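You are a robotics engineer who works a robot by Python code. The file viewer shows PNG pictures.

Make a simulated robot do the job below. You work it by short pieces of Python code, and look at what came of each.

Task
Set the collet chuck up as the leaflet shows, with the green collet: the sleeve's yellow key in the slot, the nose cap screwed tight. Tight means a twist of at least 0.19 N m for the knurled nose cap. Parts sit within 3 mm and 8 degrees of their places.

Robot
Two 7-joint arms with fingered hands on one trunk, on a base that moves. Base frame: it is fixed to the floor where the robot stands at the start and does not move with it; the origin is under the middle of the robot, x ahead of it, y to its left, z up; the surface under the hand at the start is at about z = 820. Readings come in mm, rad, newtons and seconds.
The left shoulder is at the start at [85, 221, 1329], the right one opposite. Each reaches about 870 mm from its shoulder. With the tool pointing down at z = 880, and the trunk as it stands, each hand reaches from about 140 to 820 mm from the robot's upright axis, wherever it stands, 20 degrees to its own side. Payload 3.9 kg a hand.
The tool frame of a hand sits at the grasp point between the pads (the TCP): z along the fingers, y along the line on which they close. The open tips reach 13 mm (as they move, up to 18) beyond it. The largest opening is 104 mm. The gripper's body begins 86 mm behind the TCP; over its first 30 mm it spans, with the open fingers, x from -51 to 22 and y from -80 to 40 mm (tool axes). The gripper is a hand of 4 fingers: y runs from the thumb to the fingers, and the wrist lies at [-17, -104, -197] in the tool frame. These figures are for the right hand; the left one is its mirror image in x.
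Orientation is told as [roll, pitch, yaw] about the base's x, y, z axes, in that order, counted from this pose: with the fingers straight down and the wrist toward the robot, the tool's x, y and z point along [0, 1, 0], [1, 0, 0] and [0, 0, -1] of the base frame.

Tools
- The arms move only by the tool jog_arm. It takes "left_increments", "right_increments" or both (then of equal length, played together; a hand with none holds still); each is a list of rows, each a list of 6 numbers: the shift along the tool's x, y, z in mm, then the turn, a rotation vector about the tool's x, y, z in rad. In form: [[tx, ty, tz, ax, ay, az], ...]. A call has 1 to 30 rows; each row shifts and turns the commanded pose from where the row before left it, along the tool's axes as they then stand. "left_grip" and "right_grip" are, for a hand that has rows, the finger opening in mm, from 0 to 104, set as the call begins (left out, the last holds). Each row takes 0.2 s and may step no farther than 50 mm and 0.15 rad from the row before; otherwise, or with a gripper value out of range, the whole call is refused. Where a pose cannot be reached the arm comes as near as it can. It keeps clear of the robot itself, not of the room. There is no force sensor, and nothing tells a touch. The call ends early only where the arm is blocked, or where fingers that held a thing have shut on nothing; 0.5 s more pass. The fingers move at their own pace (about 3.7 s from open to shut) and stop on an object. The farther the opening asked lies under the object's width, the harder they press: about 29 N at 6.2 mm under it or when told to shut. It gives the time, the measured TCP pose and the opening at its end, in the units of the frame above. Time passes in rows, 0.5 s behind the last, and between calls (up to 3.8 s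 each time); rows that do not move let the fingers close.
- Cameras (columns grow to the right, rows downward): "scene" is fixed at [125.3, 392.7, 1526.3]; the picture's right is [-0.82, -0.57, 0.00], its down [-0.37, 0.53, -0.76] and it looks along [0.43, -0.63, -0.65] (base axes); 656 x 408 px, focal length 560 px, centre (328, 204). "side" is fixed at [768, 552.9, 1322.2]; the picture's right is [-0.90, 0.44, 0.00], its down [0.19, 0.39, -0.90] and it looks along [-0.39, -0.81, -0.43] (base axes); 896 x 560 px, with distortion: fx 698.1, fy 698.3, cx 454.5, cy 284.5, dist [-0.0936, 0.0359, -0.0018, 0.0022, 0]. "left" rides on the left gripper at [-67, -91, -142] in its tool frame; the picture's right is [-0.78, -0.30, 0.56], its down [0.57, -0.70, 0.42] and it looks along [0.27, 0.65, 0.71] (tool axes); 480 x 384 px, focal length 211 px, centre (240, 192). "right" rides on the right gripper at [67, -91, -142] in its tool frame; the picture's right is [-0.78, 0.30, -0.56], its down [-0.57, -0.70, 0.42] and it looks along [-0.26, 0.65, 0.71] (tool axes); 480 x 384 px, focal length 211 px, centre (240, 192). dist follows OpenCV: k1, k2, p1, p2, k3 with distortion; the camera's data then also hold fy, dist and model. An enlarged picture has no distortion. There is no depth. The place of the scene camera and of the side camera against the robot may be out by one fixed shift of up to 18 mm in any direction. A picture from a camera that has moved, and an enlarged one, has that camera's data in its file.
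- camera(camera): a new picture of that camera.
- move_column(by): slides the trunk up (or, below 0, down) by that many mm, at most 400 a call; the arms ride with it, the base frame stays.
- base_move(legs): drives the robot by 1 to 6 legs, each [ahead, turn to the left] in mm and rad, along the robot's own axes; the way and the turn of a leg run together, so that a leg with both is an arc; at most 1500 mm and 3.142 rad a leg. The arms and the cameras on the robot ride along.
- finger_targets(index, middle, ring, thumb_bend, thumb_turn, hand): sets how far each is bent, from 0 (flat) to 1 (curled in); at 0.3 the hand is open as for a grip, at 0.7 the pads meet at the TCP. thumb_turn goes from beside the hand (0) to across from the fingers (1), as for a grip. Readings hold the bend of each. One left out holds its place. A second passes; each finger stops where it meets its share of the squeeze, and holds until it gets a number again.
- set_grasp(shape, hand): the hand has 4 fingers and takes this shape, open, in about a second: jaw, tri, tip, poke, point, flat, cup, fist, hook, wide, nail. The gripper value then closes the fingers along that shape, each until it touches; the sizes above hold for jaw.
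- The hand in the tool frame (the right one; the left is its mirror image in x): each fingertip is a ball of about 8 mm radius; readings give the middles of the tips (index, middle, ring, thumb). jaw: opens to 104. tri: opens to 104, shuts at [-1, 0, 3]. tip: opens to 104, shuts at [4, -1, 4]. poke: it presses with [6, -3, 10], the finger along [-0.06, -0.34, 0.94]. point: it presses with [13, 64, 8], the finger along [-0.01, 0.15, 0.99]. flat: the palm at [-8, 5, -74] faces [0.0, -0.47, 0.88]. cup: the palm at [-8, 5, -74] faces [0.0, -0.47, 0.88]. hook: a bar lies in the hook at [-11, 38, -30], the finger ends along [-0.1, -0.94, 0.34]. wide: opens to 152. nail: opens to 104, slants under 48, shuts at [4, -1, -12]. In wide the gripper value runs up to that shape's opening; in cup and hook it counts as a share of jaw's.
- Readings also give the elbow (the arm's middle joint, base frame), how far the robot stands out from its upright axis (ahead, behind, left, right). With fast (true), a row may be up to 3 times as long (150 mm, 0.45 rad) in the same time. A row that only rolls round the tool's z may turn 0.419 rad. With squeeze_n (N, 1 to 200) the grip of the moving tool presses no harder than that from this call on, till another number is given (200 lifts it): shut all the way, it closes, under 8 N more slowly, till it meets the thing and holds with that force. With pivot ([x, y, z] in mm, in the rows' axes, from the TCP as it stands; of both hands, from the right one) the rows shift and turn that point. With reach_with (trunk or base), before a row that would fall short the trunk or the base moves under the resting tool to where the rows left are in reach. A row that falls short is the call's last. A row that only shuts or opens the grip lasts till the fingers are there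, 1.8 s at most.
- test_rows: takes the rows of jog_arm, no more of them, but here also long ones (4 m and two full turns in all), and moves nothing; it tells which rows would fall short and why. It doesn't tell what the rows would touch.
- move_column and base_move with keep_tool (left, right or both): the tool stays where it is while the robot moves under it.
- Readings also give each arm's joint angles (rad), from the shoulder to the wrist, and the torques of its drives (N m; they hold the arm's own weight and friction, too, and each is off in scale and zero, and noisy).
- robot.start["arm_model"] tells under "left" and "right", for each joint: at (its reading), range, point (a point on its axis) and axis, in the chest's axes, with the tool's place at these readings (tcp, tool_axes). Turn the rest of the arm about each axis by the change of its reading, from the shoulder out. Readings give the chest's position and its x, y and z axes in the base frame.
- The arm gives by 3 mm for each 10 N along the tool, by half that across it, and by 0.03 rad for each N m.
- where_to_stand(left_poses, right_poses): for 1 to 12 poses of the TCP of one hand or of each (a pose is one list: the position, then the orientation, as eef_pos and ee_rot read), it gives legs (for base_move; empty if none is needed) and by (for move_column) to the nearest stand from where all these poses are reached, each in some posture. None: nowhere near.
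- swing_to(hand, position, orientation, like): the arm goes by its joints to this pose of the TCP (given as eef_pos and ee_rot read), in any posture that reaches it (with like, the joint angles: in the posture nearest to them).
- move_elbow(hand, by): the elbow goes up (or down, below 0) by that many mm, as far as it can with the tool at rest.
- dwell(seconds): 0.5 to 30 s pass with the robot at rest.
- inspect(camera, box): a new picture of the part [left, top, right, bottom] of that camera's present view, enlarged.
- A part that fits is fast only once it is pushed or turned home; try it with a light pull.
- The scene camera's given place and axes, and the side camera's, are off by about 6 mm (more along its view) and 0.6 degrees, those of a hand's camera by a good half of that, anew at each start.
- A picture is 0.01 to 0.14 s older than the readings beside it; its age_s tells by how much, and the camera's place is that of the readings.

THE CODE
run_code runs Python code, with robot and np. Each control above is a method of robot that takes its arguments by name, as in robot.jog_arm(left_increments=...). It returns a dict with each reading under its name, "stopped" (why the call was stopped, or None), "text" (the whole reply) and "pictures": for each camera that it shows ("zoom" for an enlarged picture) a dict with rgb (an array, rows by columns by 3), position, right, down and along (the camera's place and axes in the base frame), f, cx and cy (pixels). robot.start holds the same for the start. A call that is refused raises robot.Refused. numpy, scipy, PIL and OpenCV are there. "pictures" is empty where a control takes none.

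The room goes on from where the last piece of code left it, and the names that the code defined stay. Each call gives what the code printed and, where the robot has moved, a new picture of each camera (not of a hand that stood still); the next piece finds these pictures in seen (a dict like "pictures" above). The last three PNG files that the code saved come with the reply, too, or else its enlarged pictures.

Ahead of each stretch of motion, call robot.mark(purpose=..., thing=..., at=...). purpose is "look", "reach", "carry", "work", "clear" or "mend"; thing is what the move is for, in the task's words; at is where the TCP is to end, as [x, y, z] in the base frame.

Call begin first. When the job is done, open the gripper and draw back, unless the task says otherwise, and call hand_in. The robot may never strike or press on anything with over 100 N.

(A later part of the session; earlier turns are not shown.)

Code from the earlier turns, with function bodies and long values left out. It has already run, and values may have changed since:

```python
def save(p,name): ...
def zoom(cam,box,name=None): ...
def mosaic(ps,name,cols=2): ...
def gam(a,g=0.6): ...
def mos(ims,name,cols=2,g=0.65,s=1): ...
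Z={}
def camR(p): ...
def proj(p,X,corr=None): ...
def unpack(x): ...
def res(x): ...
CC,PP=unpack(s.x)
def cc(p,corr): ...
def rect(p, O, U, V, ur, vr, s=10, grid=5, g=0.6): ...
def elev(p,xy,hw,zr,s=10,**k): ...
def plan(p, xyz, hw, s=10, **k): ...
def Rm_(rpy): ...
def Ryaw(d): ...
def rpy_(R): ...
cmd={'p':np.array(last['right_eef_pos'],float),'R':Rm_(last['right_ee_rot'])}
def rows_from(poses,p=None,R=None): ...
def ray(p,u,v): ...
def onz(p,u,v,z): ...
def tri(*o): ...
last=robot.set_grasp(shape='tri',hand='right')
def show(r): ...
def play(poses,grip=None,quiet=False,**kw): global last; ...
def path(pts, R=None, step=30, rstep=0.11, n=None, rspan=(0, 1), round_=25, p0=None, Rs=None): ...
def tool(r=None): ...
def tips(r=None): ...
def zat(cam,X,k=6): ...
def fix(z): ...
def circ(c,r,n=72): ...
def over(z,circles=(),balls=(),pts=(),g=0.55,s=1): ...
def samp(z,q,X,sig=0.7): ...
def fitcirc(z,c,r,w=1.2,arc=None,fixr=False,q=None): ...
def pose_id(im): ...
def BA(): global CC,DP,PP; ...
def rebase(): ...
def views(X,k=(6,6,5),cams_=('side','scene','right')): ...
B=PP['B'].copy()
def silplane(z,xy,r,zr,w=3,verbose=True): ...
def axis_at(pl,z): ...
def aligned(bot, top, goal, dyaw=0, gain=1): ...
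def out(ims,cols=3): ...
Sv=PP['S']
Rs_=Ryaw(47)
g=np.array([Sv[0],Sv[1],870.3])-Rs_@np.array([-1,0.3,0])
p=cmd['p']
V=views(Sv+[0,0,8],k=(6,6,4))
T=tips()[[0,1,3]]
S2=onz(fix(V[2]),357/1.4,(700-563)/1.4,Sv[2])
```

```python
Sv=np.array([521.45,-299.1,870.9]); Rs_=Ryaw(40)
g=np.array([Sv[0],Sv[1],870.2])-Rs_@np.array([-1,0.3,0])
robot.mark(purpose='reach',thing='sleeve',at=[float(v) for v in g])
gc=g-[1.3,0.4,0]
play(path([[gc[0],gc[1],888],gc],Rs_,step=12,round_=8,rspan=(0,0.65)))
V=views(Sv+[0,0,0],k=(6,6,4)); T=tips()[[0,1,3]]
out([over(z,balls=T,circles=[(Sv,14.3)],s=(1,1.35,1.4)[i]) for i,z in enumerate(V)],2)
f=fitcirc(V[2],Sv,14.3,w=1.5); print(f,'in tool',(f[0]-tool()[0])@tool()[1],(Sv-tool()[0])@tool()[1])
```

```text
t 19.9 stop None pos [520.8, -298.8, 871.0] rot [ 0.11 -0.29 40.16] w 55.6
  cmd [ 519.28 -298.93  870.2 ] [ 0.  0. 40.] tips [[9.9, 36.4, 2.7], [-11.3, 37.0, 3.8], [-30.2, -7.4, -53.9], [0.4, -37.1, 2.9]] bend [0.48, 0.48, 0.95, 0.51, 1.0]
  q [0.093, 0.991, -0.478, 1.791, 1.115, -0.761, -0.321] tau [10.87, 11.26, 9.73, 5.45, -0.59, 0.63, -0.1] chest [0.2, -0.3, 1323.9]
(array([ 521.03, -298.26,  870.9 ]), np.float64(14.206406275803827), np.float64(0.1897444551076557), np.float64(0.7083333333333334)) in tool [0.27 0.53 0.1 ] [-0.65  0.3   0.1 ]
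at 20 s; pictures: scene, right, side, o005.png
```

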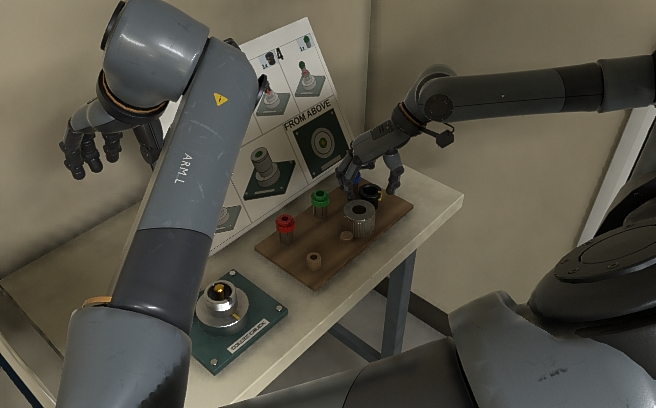

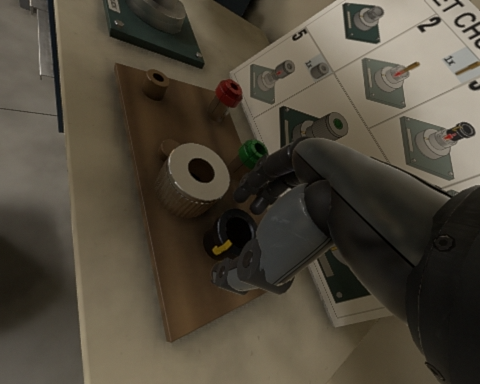

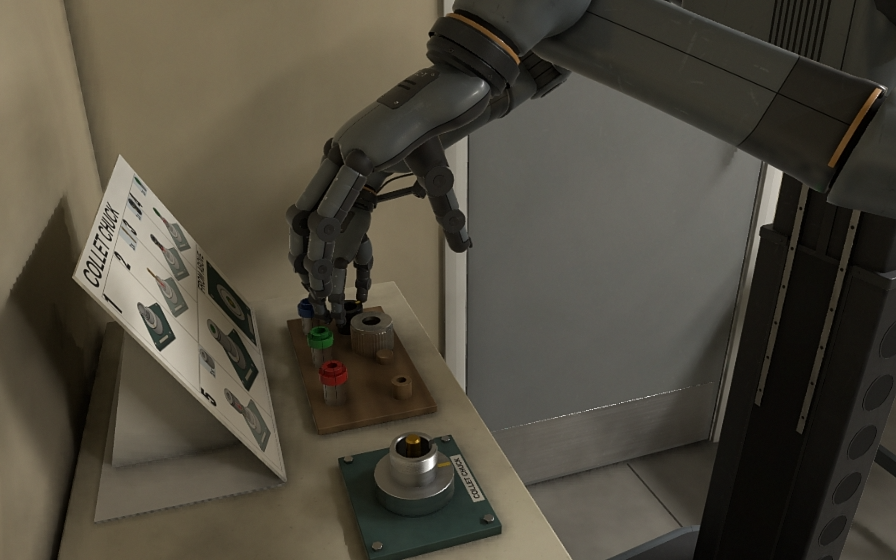

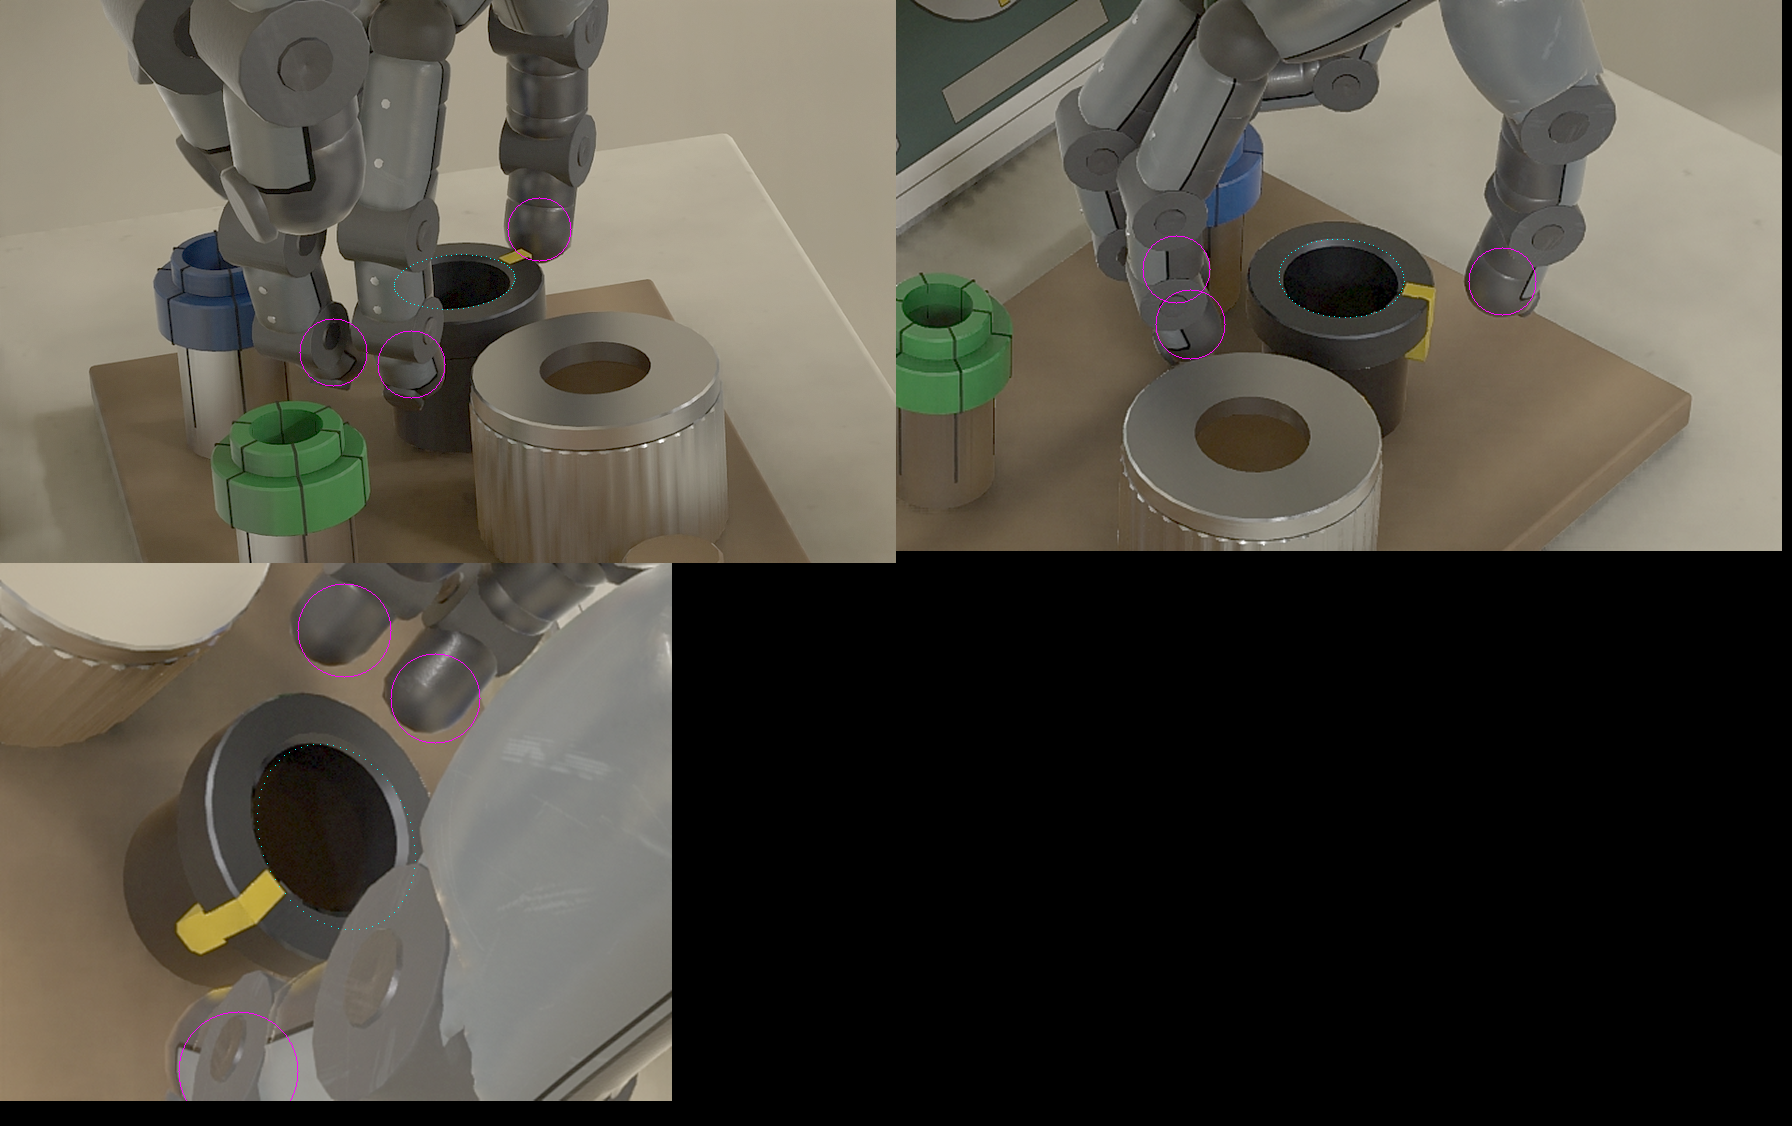

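```python
play([(cmd['p']+[0,0,-0.5],Rs_)]*4,grip=0,squeeze_n=12)
V=views(Sv+[0,0,0],k=(6,6,4)); T=tips()[[0,1,3]]
out([over(z,circles=[(Sv,14.3)],s=(1,1.35,1.4)[i]) for i,z in enumerate(V)],2)
```

```text
t 22.1 stop None pos [520.9, -298.7, 870.5] rot [ 0.06 -0.29 40.16] w 34.4
  cmd [ 519.28 -298.93  869.7 ] [ 0.  0. 40.] tips [[10.1, 24.8, 4.1], [-11.3, 23.1, 4.0], [-30.5, -7.1, -62.4], [0.3, -27.6, 2.7]] bend [0.57, 0.57, 1.0, 0.57, 1.0]
  q [0.093, 0.99, -0.48, 1.789, 1.114, -0.759, -0.323] tau [11.84, 10.98, 9.94, 5.08, -0.58, 0.59, -0.09] chest [0.2, -0.1, 1323.9]
at 22 s; pictures: scene, right, side, o006.png
```

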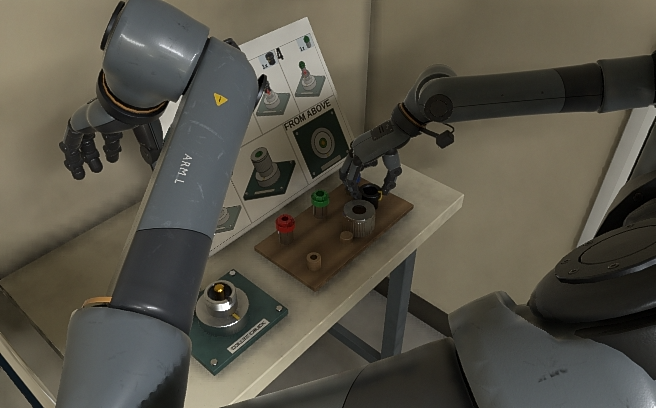

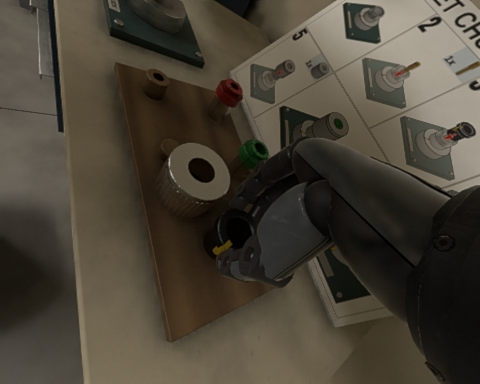

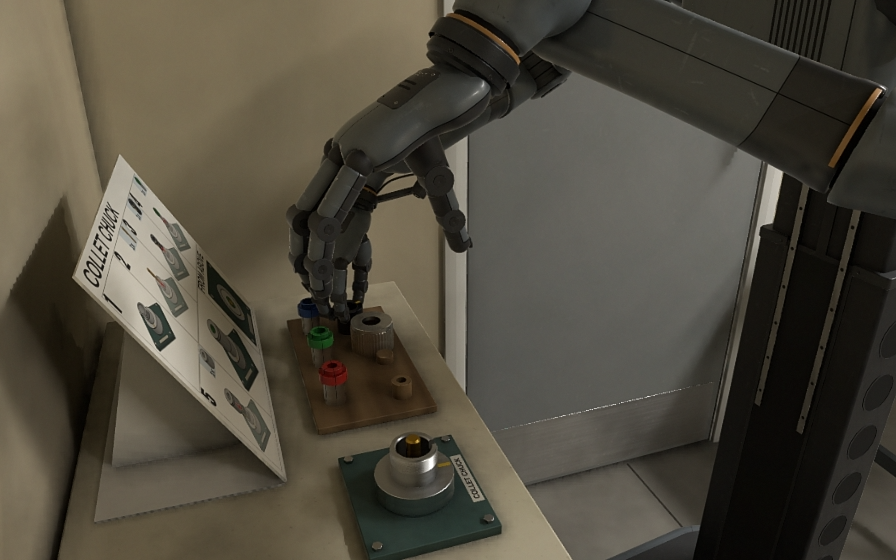

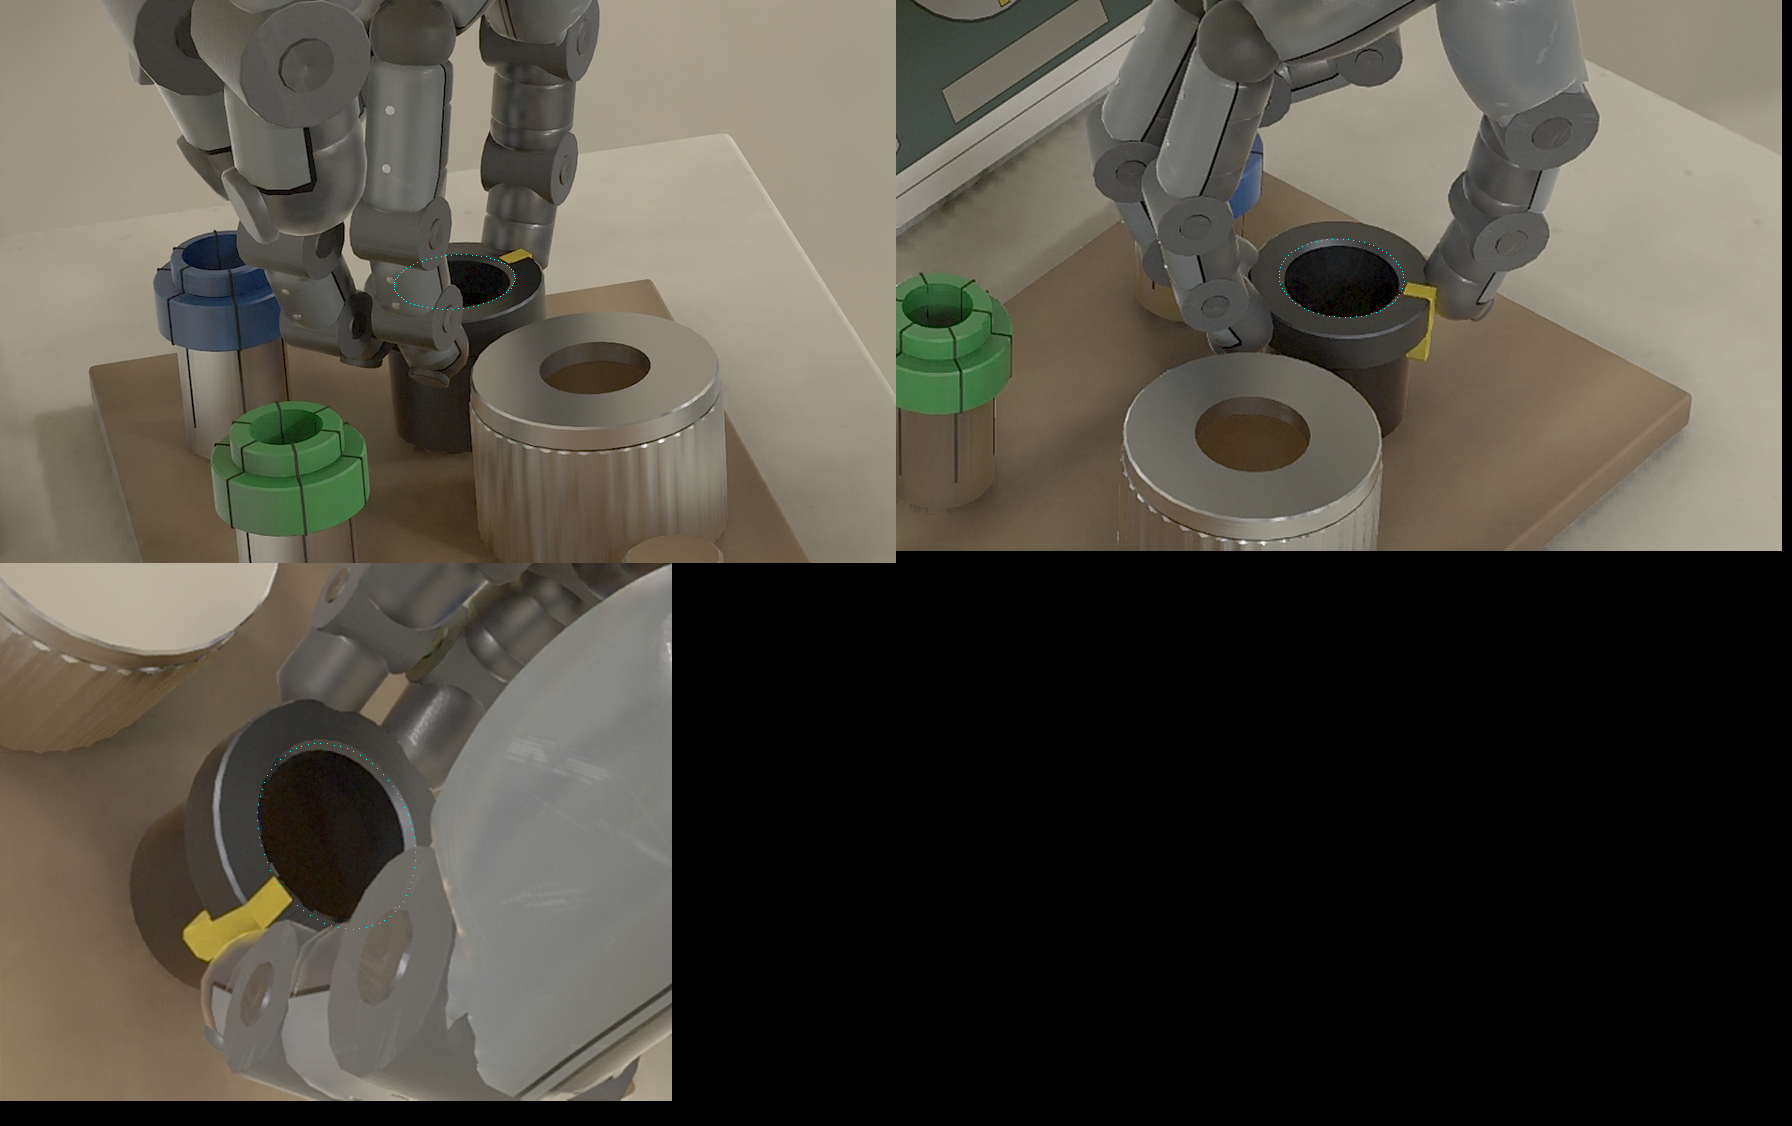

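```python
Rp=Ryaw(13)
g=np.array([B[0],B[1],932.5])-Rp@np.array([-1,0.0,0])
robot.mark(purpose='carry',thing='sleeve',at=[float(g[0]),float(g[1]),898])
p=cmd['p']
play(path([[p[0],p[1],958],[g[0],g[1],962],g],Rp,step=30,round_=[35,18],rspan=(0.15,0.9)))
V=views(B+[0,0,20],k=(6,6,4))
out([elev(fix(z),B,35,(865,950),9,g=0.5) for z in V[:2]]+[over(V[2],s=1.3,g=0.5)])
pl=[silplane(z,B,16.7,(898,912)) for z in V[:2]]
for zz in(895,932): print(axis_at(pl,zz)-B)
```

```text
t 26.6 stop None pos [567.6, 51.1, 931.9] rot [ 0.06 -0.06 13.24] w 34.0
  cmd [568.32  50.46 932.5 ] [ 0.  0. 13.] tips [[10.1, 24.8, 4.1], [-11.3, 23.1, 4.0], [-29.7, -4.5, -63.8], [0.3, -27.6, 2.7]] bend [0.57, 0.57, 1.0, 0.57, 1.0]
  q [0.539, 0.232, -0.925, 1.58, 0.084, -1.248, 0.885] tau [16.08, -2.38, 6.86, 8.14, -1.14, 0.56, -0.1] chest [0.4, 0.2, 1323.5]
s edges [-16.64  -0.02   0.68] [17.28 -0.01  0.04] mid 0.32 slope -0.80 deg
c edges [-16.21   0.02   0.28] [14.24 -0.04  0.09] mid -0.98 slope -0.71 deg
[-0.06  1.15  6.18]
[ 0.54  1.26 43.18]
at 27 s; pictures: scene, right, side, o007.png
```

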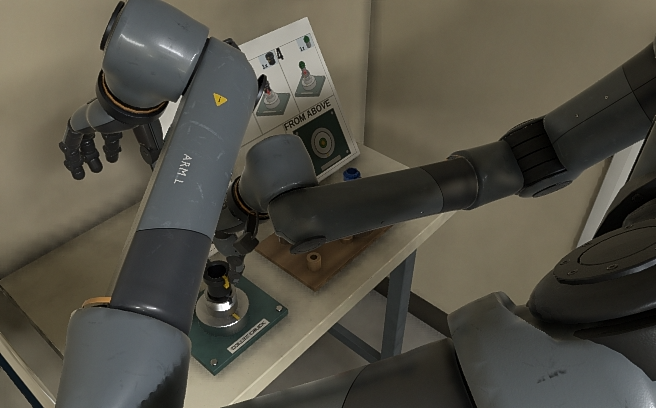

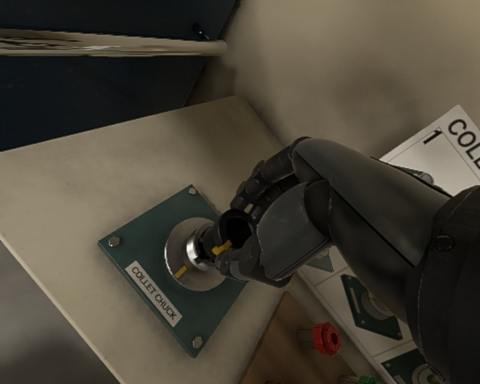

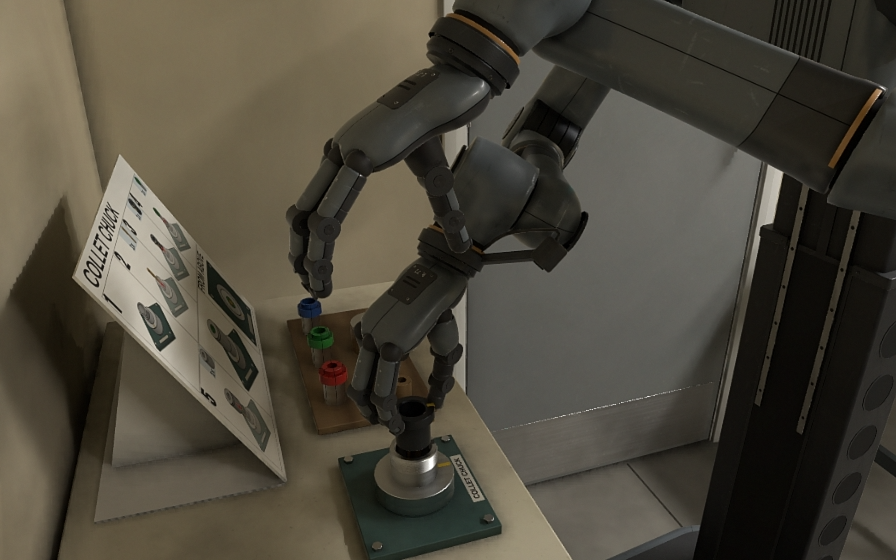

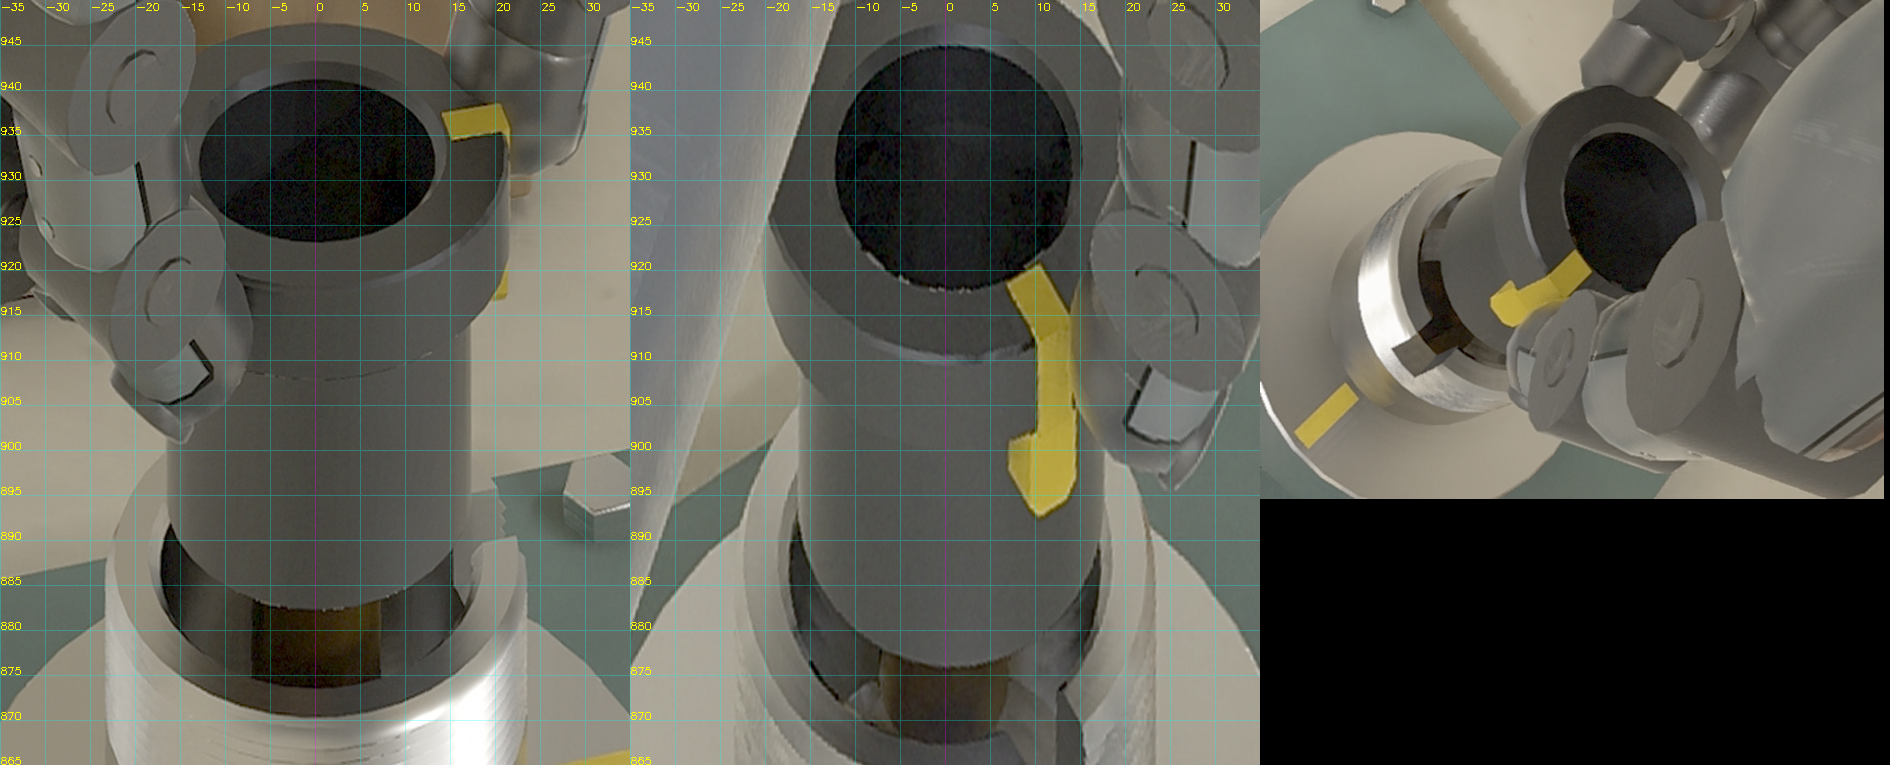

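```python
def topc(V,c,r,**k):
    o=[]
    for z in V[:2]:
        f=fitcirc(z,c,r,**k); print(z['cam'],f[0]-B,np.round(f[1:],2)); o.append((fix(z),*proj(fix(z),f[0])))
    return tri(*o)
top=topc(V,[B[0],B[1]-0.5,933],14.3); print('top',top-B,top)
pl=[silplane(V[0],B,16.9,(897,908),w=1.3),silplane(V[1],B,16.9,(895,901),w=1.3)]
print(axis_at(pl,900)-B)
def keyang(z,c):
    q=fix(z); a=np.radians(np.arange(140,230,0.2)); o=[]
    for r in(16,17.5,19):
        I=samp(z,q,c+r*np.stack([np.cos(a),np.sin(a),0*a],1)); y=I[:,0]-I[:,2]; m=y>0.55*y.max()
        o.append((round(np.degrees(a[m].mean()),1),round(m.sum()*np.radians(.2)*r,1)))
    return o
for z in V[:2]: print(keyang(z,top))
# the yellow mark of the body
for k in ['s_body','c_body','l_body']:
    z=Z[k]; q=fix(z); a=np.radians(np.arange(140,230,0.2))
    f=fitcirc(z,[B[0],B[1],858],38.5,w=2,arc=(100,200),fixr=False)
    o=[]
    for zz in (857,858,859):
        I=samp(z,q,np.array([B[0],B[1],zz])+32*np.stack([np.cos(a),np.sin(a),0*a],1)); y=I[:,0]-I[:,2]; m=y>0.7*y.max(); o.append(np.degrees(a[m].mean()))
    print(k,np.round(o,1))
out([plan(fix(V[0]),top,28,8),plan(fix(V[1]),top,28,8),plan(fix(Z['s_body']),B,28,8),plan(fix(Z['c_body']),B,28,8)],4)
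```

```text
s [-0.47 -0.55 44.18] [14.24  0.1   0.89]
c [-0.6  -0.68 44.18] [14.3  0.1  0.9]
top [-0.53 -0.73 44.06] [568.02  48.75 932.88]
s edges [-16.57  -0.02   0.15] [17.3  -0.01  0.03] mid 0.37 slope -0.88 deg
c edges [-16.69   0.23   0.1 ] [17.67  0.01  0.05] mid 0.49 slope 6.96 deg
[-0.77 -0.85 11.18]
[(np.float64(172.1), np.float64(4.6)), (np.float64(172.2), np.float64(4.5)), (np.float64(171.8), np.float64(4.4))]
[(np.float64(171.6), np.float64(4.5)), (np.float64(171.6), np.float64(4.5)), (np.float64(171.5), np.float64(4.4))]
s_body [173.3 171.3 169.3]
c_body [173.1 172.3 171.5]
l_body [172.2 172.3 172.3]
at 27 s; pictures: o008.png
```

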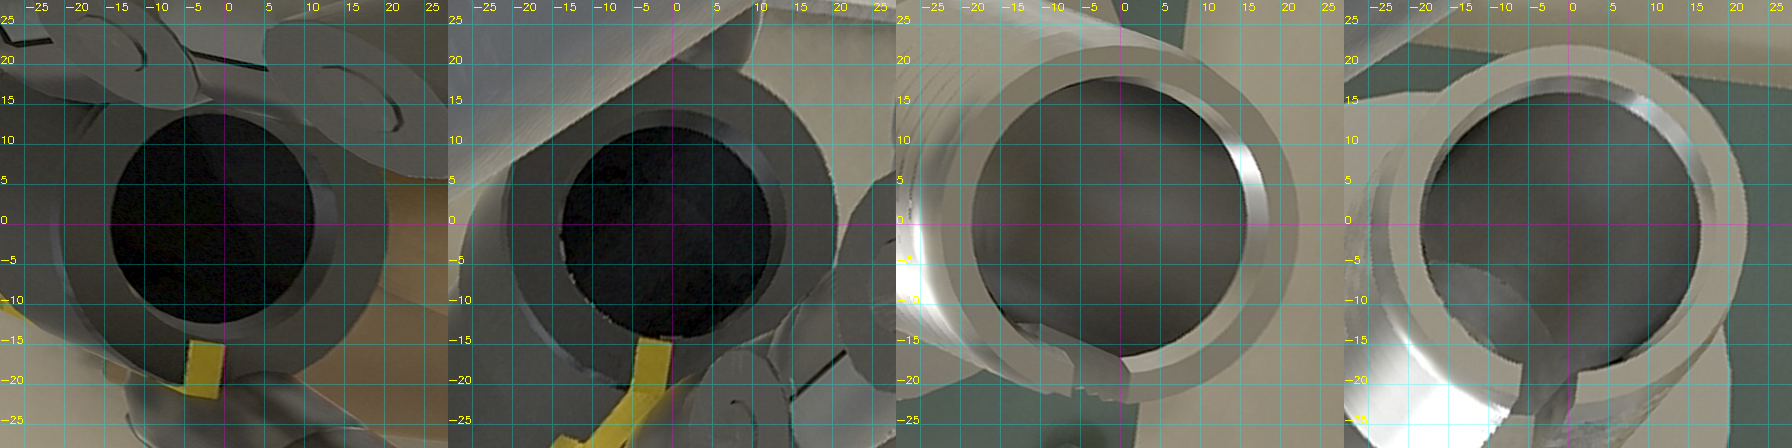

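```python
p=cmd['p']+[0.7,0.75,0]; Rp=Ryaw(14)
play([(p+[0,0,-d],Rp) for d in (1.5,3.5,6,9,13,17,20,22)])
V=views(B+[0,0,10],k=(6,6,4))
out([elev(fix(z),B,35,(850,935),9,g=0.5) for z in V[:2]]+[over(V[2],s=1.3,g=0.5)])
top=topc(V,[B[0],B[1],911],14.3); print('top',top-B,top)
for z in V[:2]: print(keyang(z,top))
```

```text
t 28.4 stop None pos [568.8, 51.1, 909.9] rot [ 0.17  0.06 14.09] w 34.0
  cmd [569.02  51.21 910.5 ] [ 0.  0. 14.] tips [[10.1, 24.8, 4.1], [-11.3, 23.1, 4.0], [-29.7, -4.5, -63.8], [0.3, -27.6, 2.7]] bend [0.57, 0.57, 1.0, 0.57, 1.0]
  q [0.529, 0.227, -0.941, 1.525, 0.073, -1.185, 0.881] tau [15.94, -3.2, 6.14, 8.12, -1.2, 0.6, -0.03] chest [0.4, 0.1, 1323.5]
s [ 0.33 -1.14 22.18] [14.22  0.1   0.88]
c [ 0.39  0.11 22.18] [13.12  0.07  0.98]
top [ 0.48 -0.12 22.52] [569.03  49.37 911.34]
[(np.float64(175.3), np.float64(4.5)), (np.float64(175.2), np.float64(4.6)), (np.float64(175.0), np.float64(4.4))]
[(np.float64(173.5), np.float64(4.5)), (np.float64(173.4), np.float64(4.3)), (np.float64(173.3), np.float64(4.4))]
at 28 s; pictures: scene, right, side, o009.png
```

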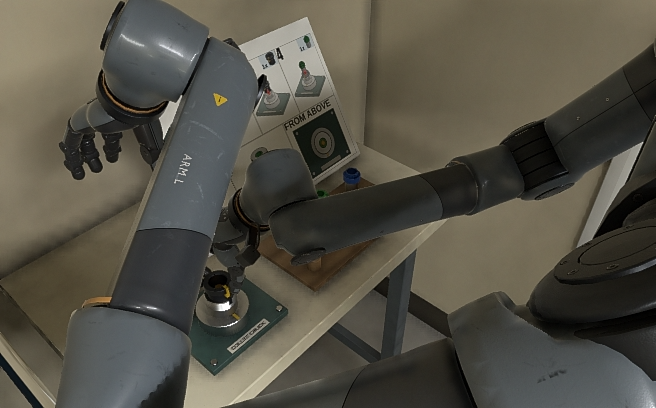

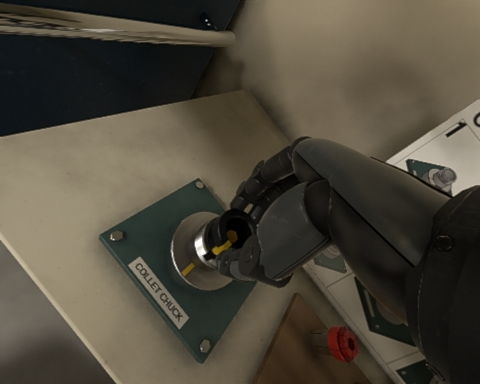

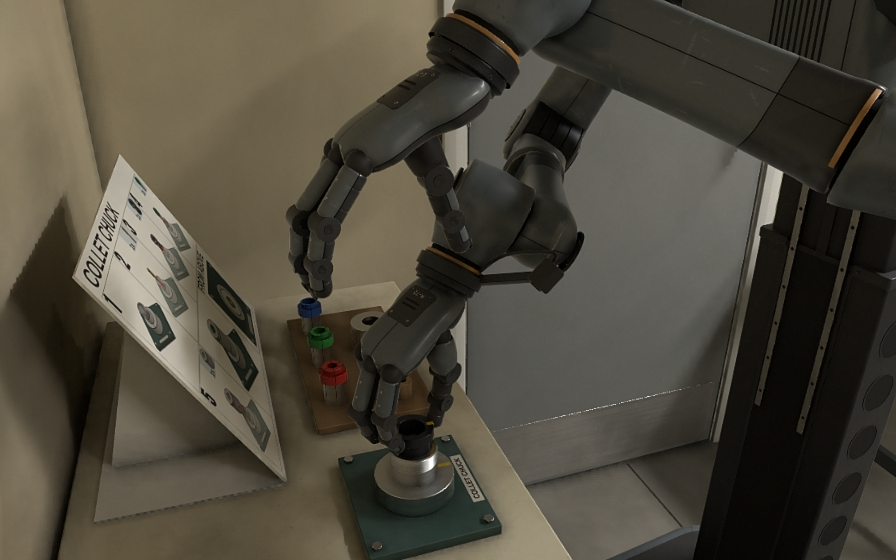

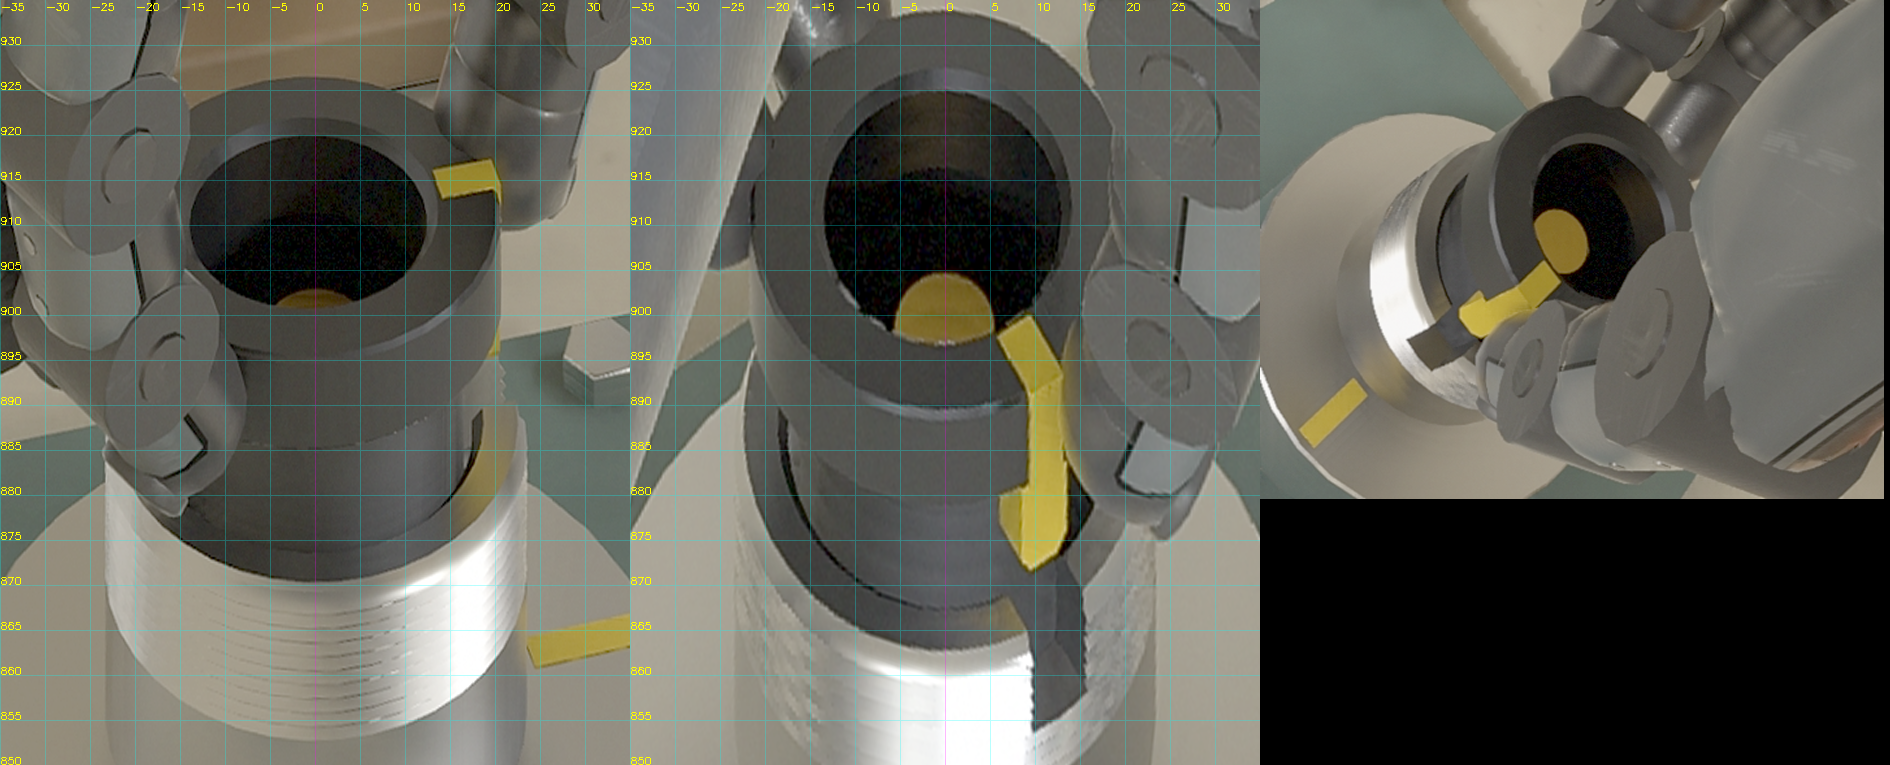

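```python
p=cmd['p']+[-0.5,0,0]
play([(p+[0,0,-d],Rp) for d in (2,4.5,7,9.5,12,13.6)])
V=views(B+[0,0,5],k=(6,6,4))
out([elev(fix(z),B,35,(845,930),9,g=0.5) for z in V[:2]]+[over(V[2],s=1.3,g=0.5)])
top=topc(V,[B[0],B[1],899],14.3,fixr=True); print('top',top-B,top)
for z in V[:2]: print(keyang(z,top))
```

```text
t 29.8 stop None pos [568.6, 52.0, 897.9] rot [ 0.17 -0.06 14.21] w 34.0
  cmd [568.52  51.21 896.9 ] [ 0.  0. 14.] tips [[10.1, 24.8, 4.1], [-11.3, 23.1, 4.0], [-29.7, -4.5, -63.8], [0.3, -27.6, 2.7]] bend [0.57, 0.57, 1.0, 0.57, 1.0]
  q [0.518, 0.222, -0.951, 1.496, 0.058, -1.15, 0.89] tau [15.04, -2.73, 5.39, 7.14, -0.91, 0.37, -0.07] chest [0.5, 0.1, 1323.5]
s [ 0.15  0.41 10.18] [14.3   0.09  0.86]
c [-0.01  0.24 10.18] [14.3   0.11  0.91]
top [ 0.07  0.18 10.02] [568.62  49.66 898.84]
[(np.float64(172.6), np.float64(4.6)), (np.float64(172.6), np.float64(4.6)), (np.float64(172.4), np.float64(4.4))]
[(np.float64(172.3), np.float64(4.5)), (np.float64(172.4), np.float64(4.5)), (np.float64(172.2), np.float64(4.4))]
at 30 s; pictures: scene, right, side, o010.png
```

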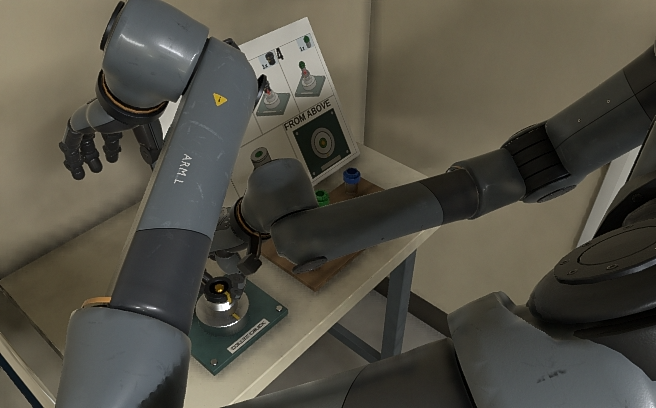

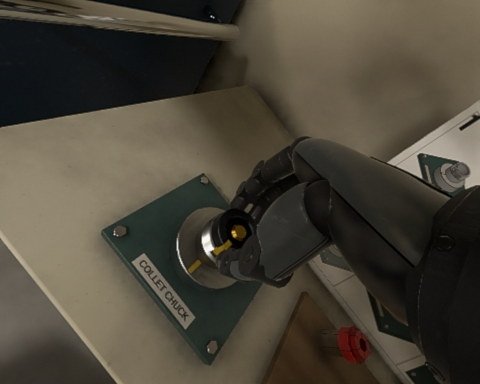

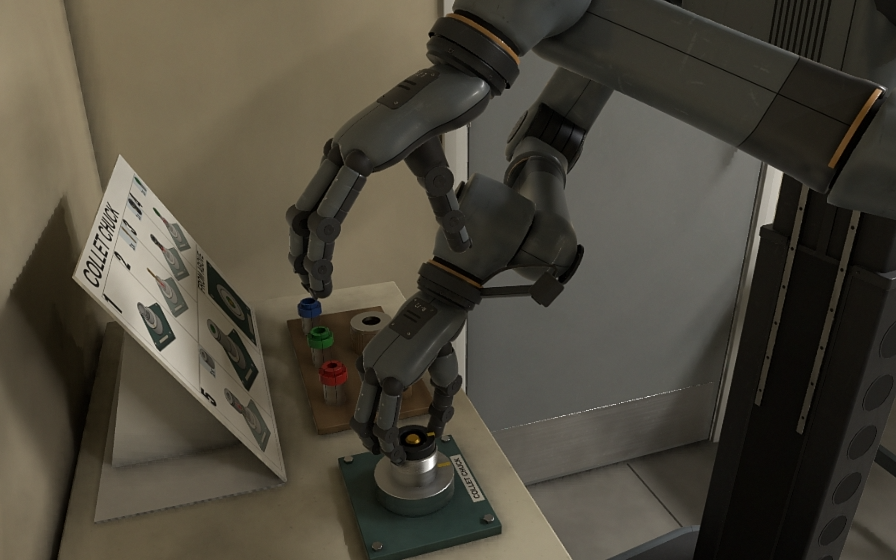

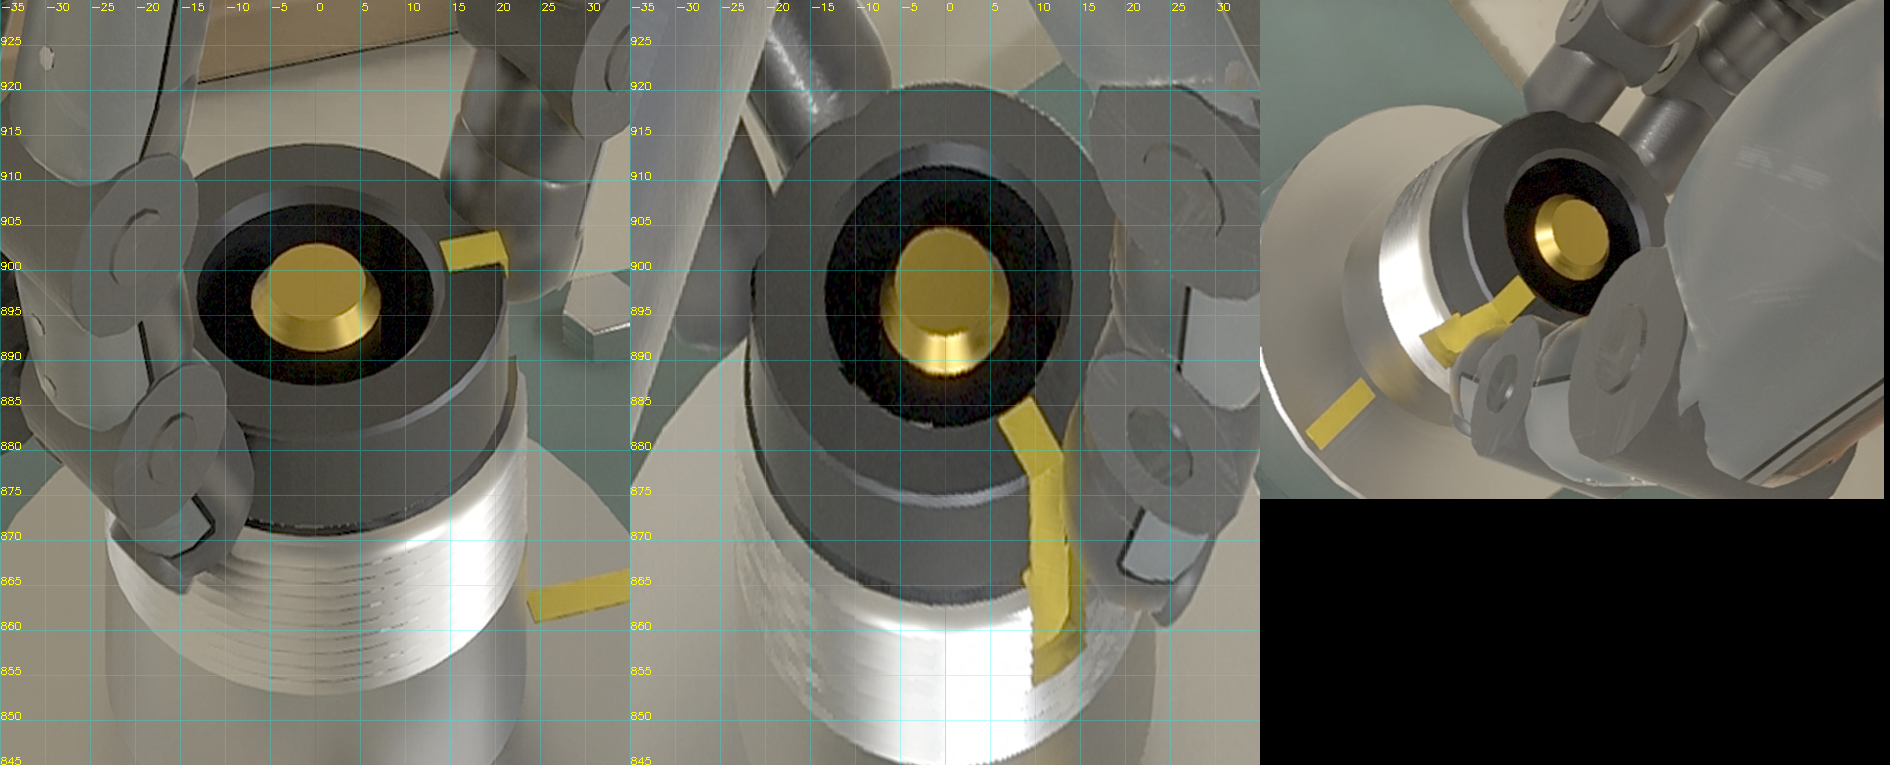

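```python
G=PP['G'].copy()
f=fitcirc(zat('side',G),G,7.85); print('green',f[0]-G,f[1:])
robot.mark(purpose='clear',thing='sleeve',at=[float(v) for v in cmd['p']+[0,0,1]])
play([(cmd['p']+[0,0,0.3*k],cmd['R']) for k in (1,2,3)],grip=47)
assert last['right_grip_width']>41
Rc=Ryaw(28)
g=np.array([G[0],G[1],875.3])-Rc@np.array([-1,0.3,0])
robot.mark(purpose='reach',thing='green collet',at=[float(v) for v in g])
p=cmd['p']
play(path([[p[0],p[1],945],[g[0]-0.8,g[1],943],[g[0]-0.8,g[1],902]],Rc,step=36,round_=[28,32],rspan=(0.1,0.88)))
V=views(G+[0,0,5],k=(6,6,4)); T=tips()[[0,1,3]]
out([over(z,balls=T,circles=[(G,7.85)],s=(1,1.35,1.4)[i]) for i,z in enumerate(V)]+[over(zat('left',B),s=1.4)],2)
```

```text
green [0.02 0.06 0.  ] (np.float64(7.954216978331205), np.float64(0.05890641211732195), np.float64(1.0))
t 31.4 stop None pos [567.7, 50.7, 895.1] rot [ 0.06 -0.06 14.09] w 45.9
  cmd [568.52  51.21 897.8 ] [ 0.  0. 14.] tips [[9.5, 31.3, 3.8], [-10.6, 31.0, 4.1], [-29.2, -7.4, -53.6], [-0.2, -32.1, 3.2]] bend [0.52, 0.52, 0.95, 0.52, 1.0]
  q [0.518, 0.222, -0.951, 1.494, 0.058, -1.15, 0.892] tau [15.71, -3.52, 5.93, 7.51, -1.0, 0.38, -0.08] chest [0.3, 0.1, 1323.5]
t 34.5 stop None pos [583.3, -224.1, 901.1] rot [-0.29 -0.06 28.07] w 45.9
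  cmd [ 581.38 -225.04  902.  ] [ 0.  0. 28.] tips [[9.5, 31.3, 3.8], [-10.6, 31.0, 4.1], [-29.2, -7.4, -53.6], [-0.2, -32.1, 3.2]] bend [0.52, 0.52, 0.95, 0.52, 1.0]
  q [0.295, 0.824, -0.607, 1.749, 0.733, -0.869, 0.175] tau [14.97, 7.6, 9.06, 5.65, -0.76, 0.65, -0.11] chest [0.2, -0.1, 1323.6]
at 34 s; pictures: scene, right, side, o011.png
```

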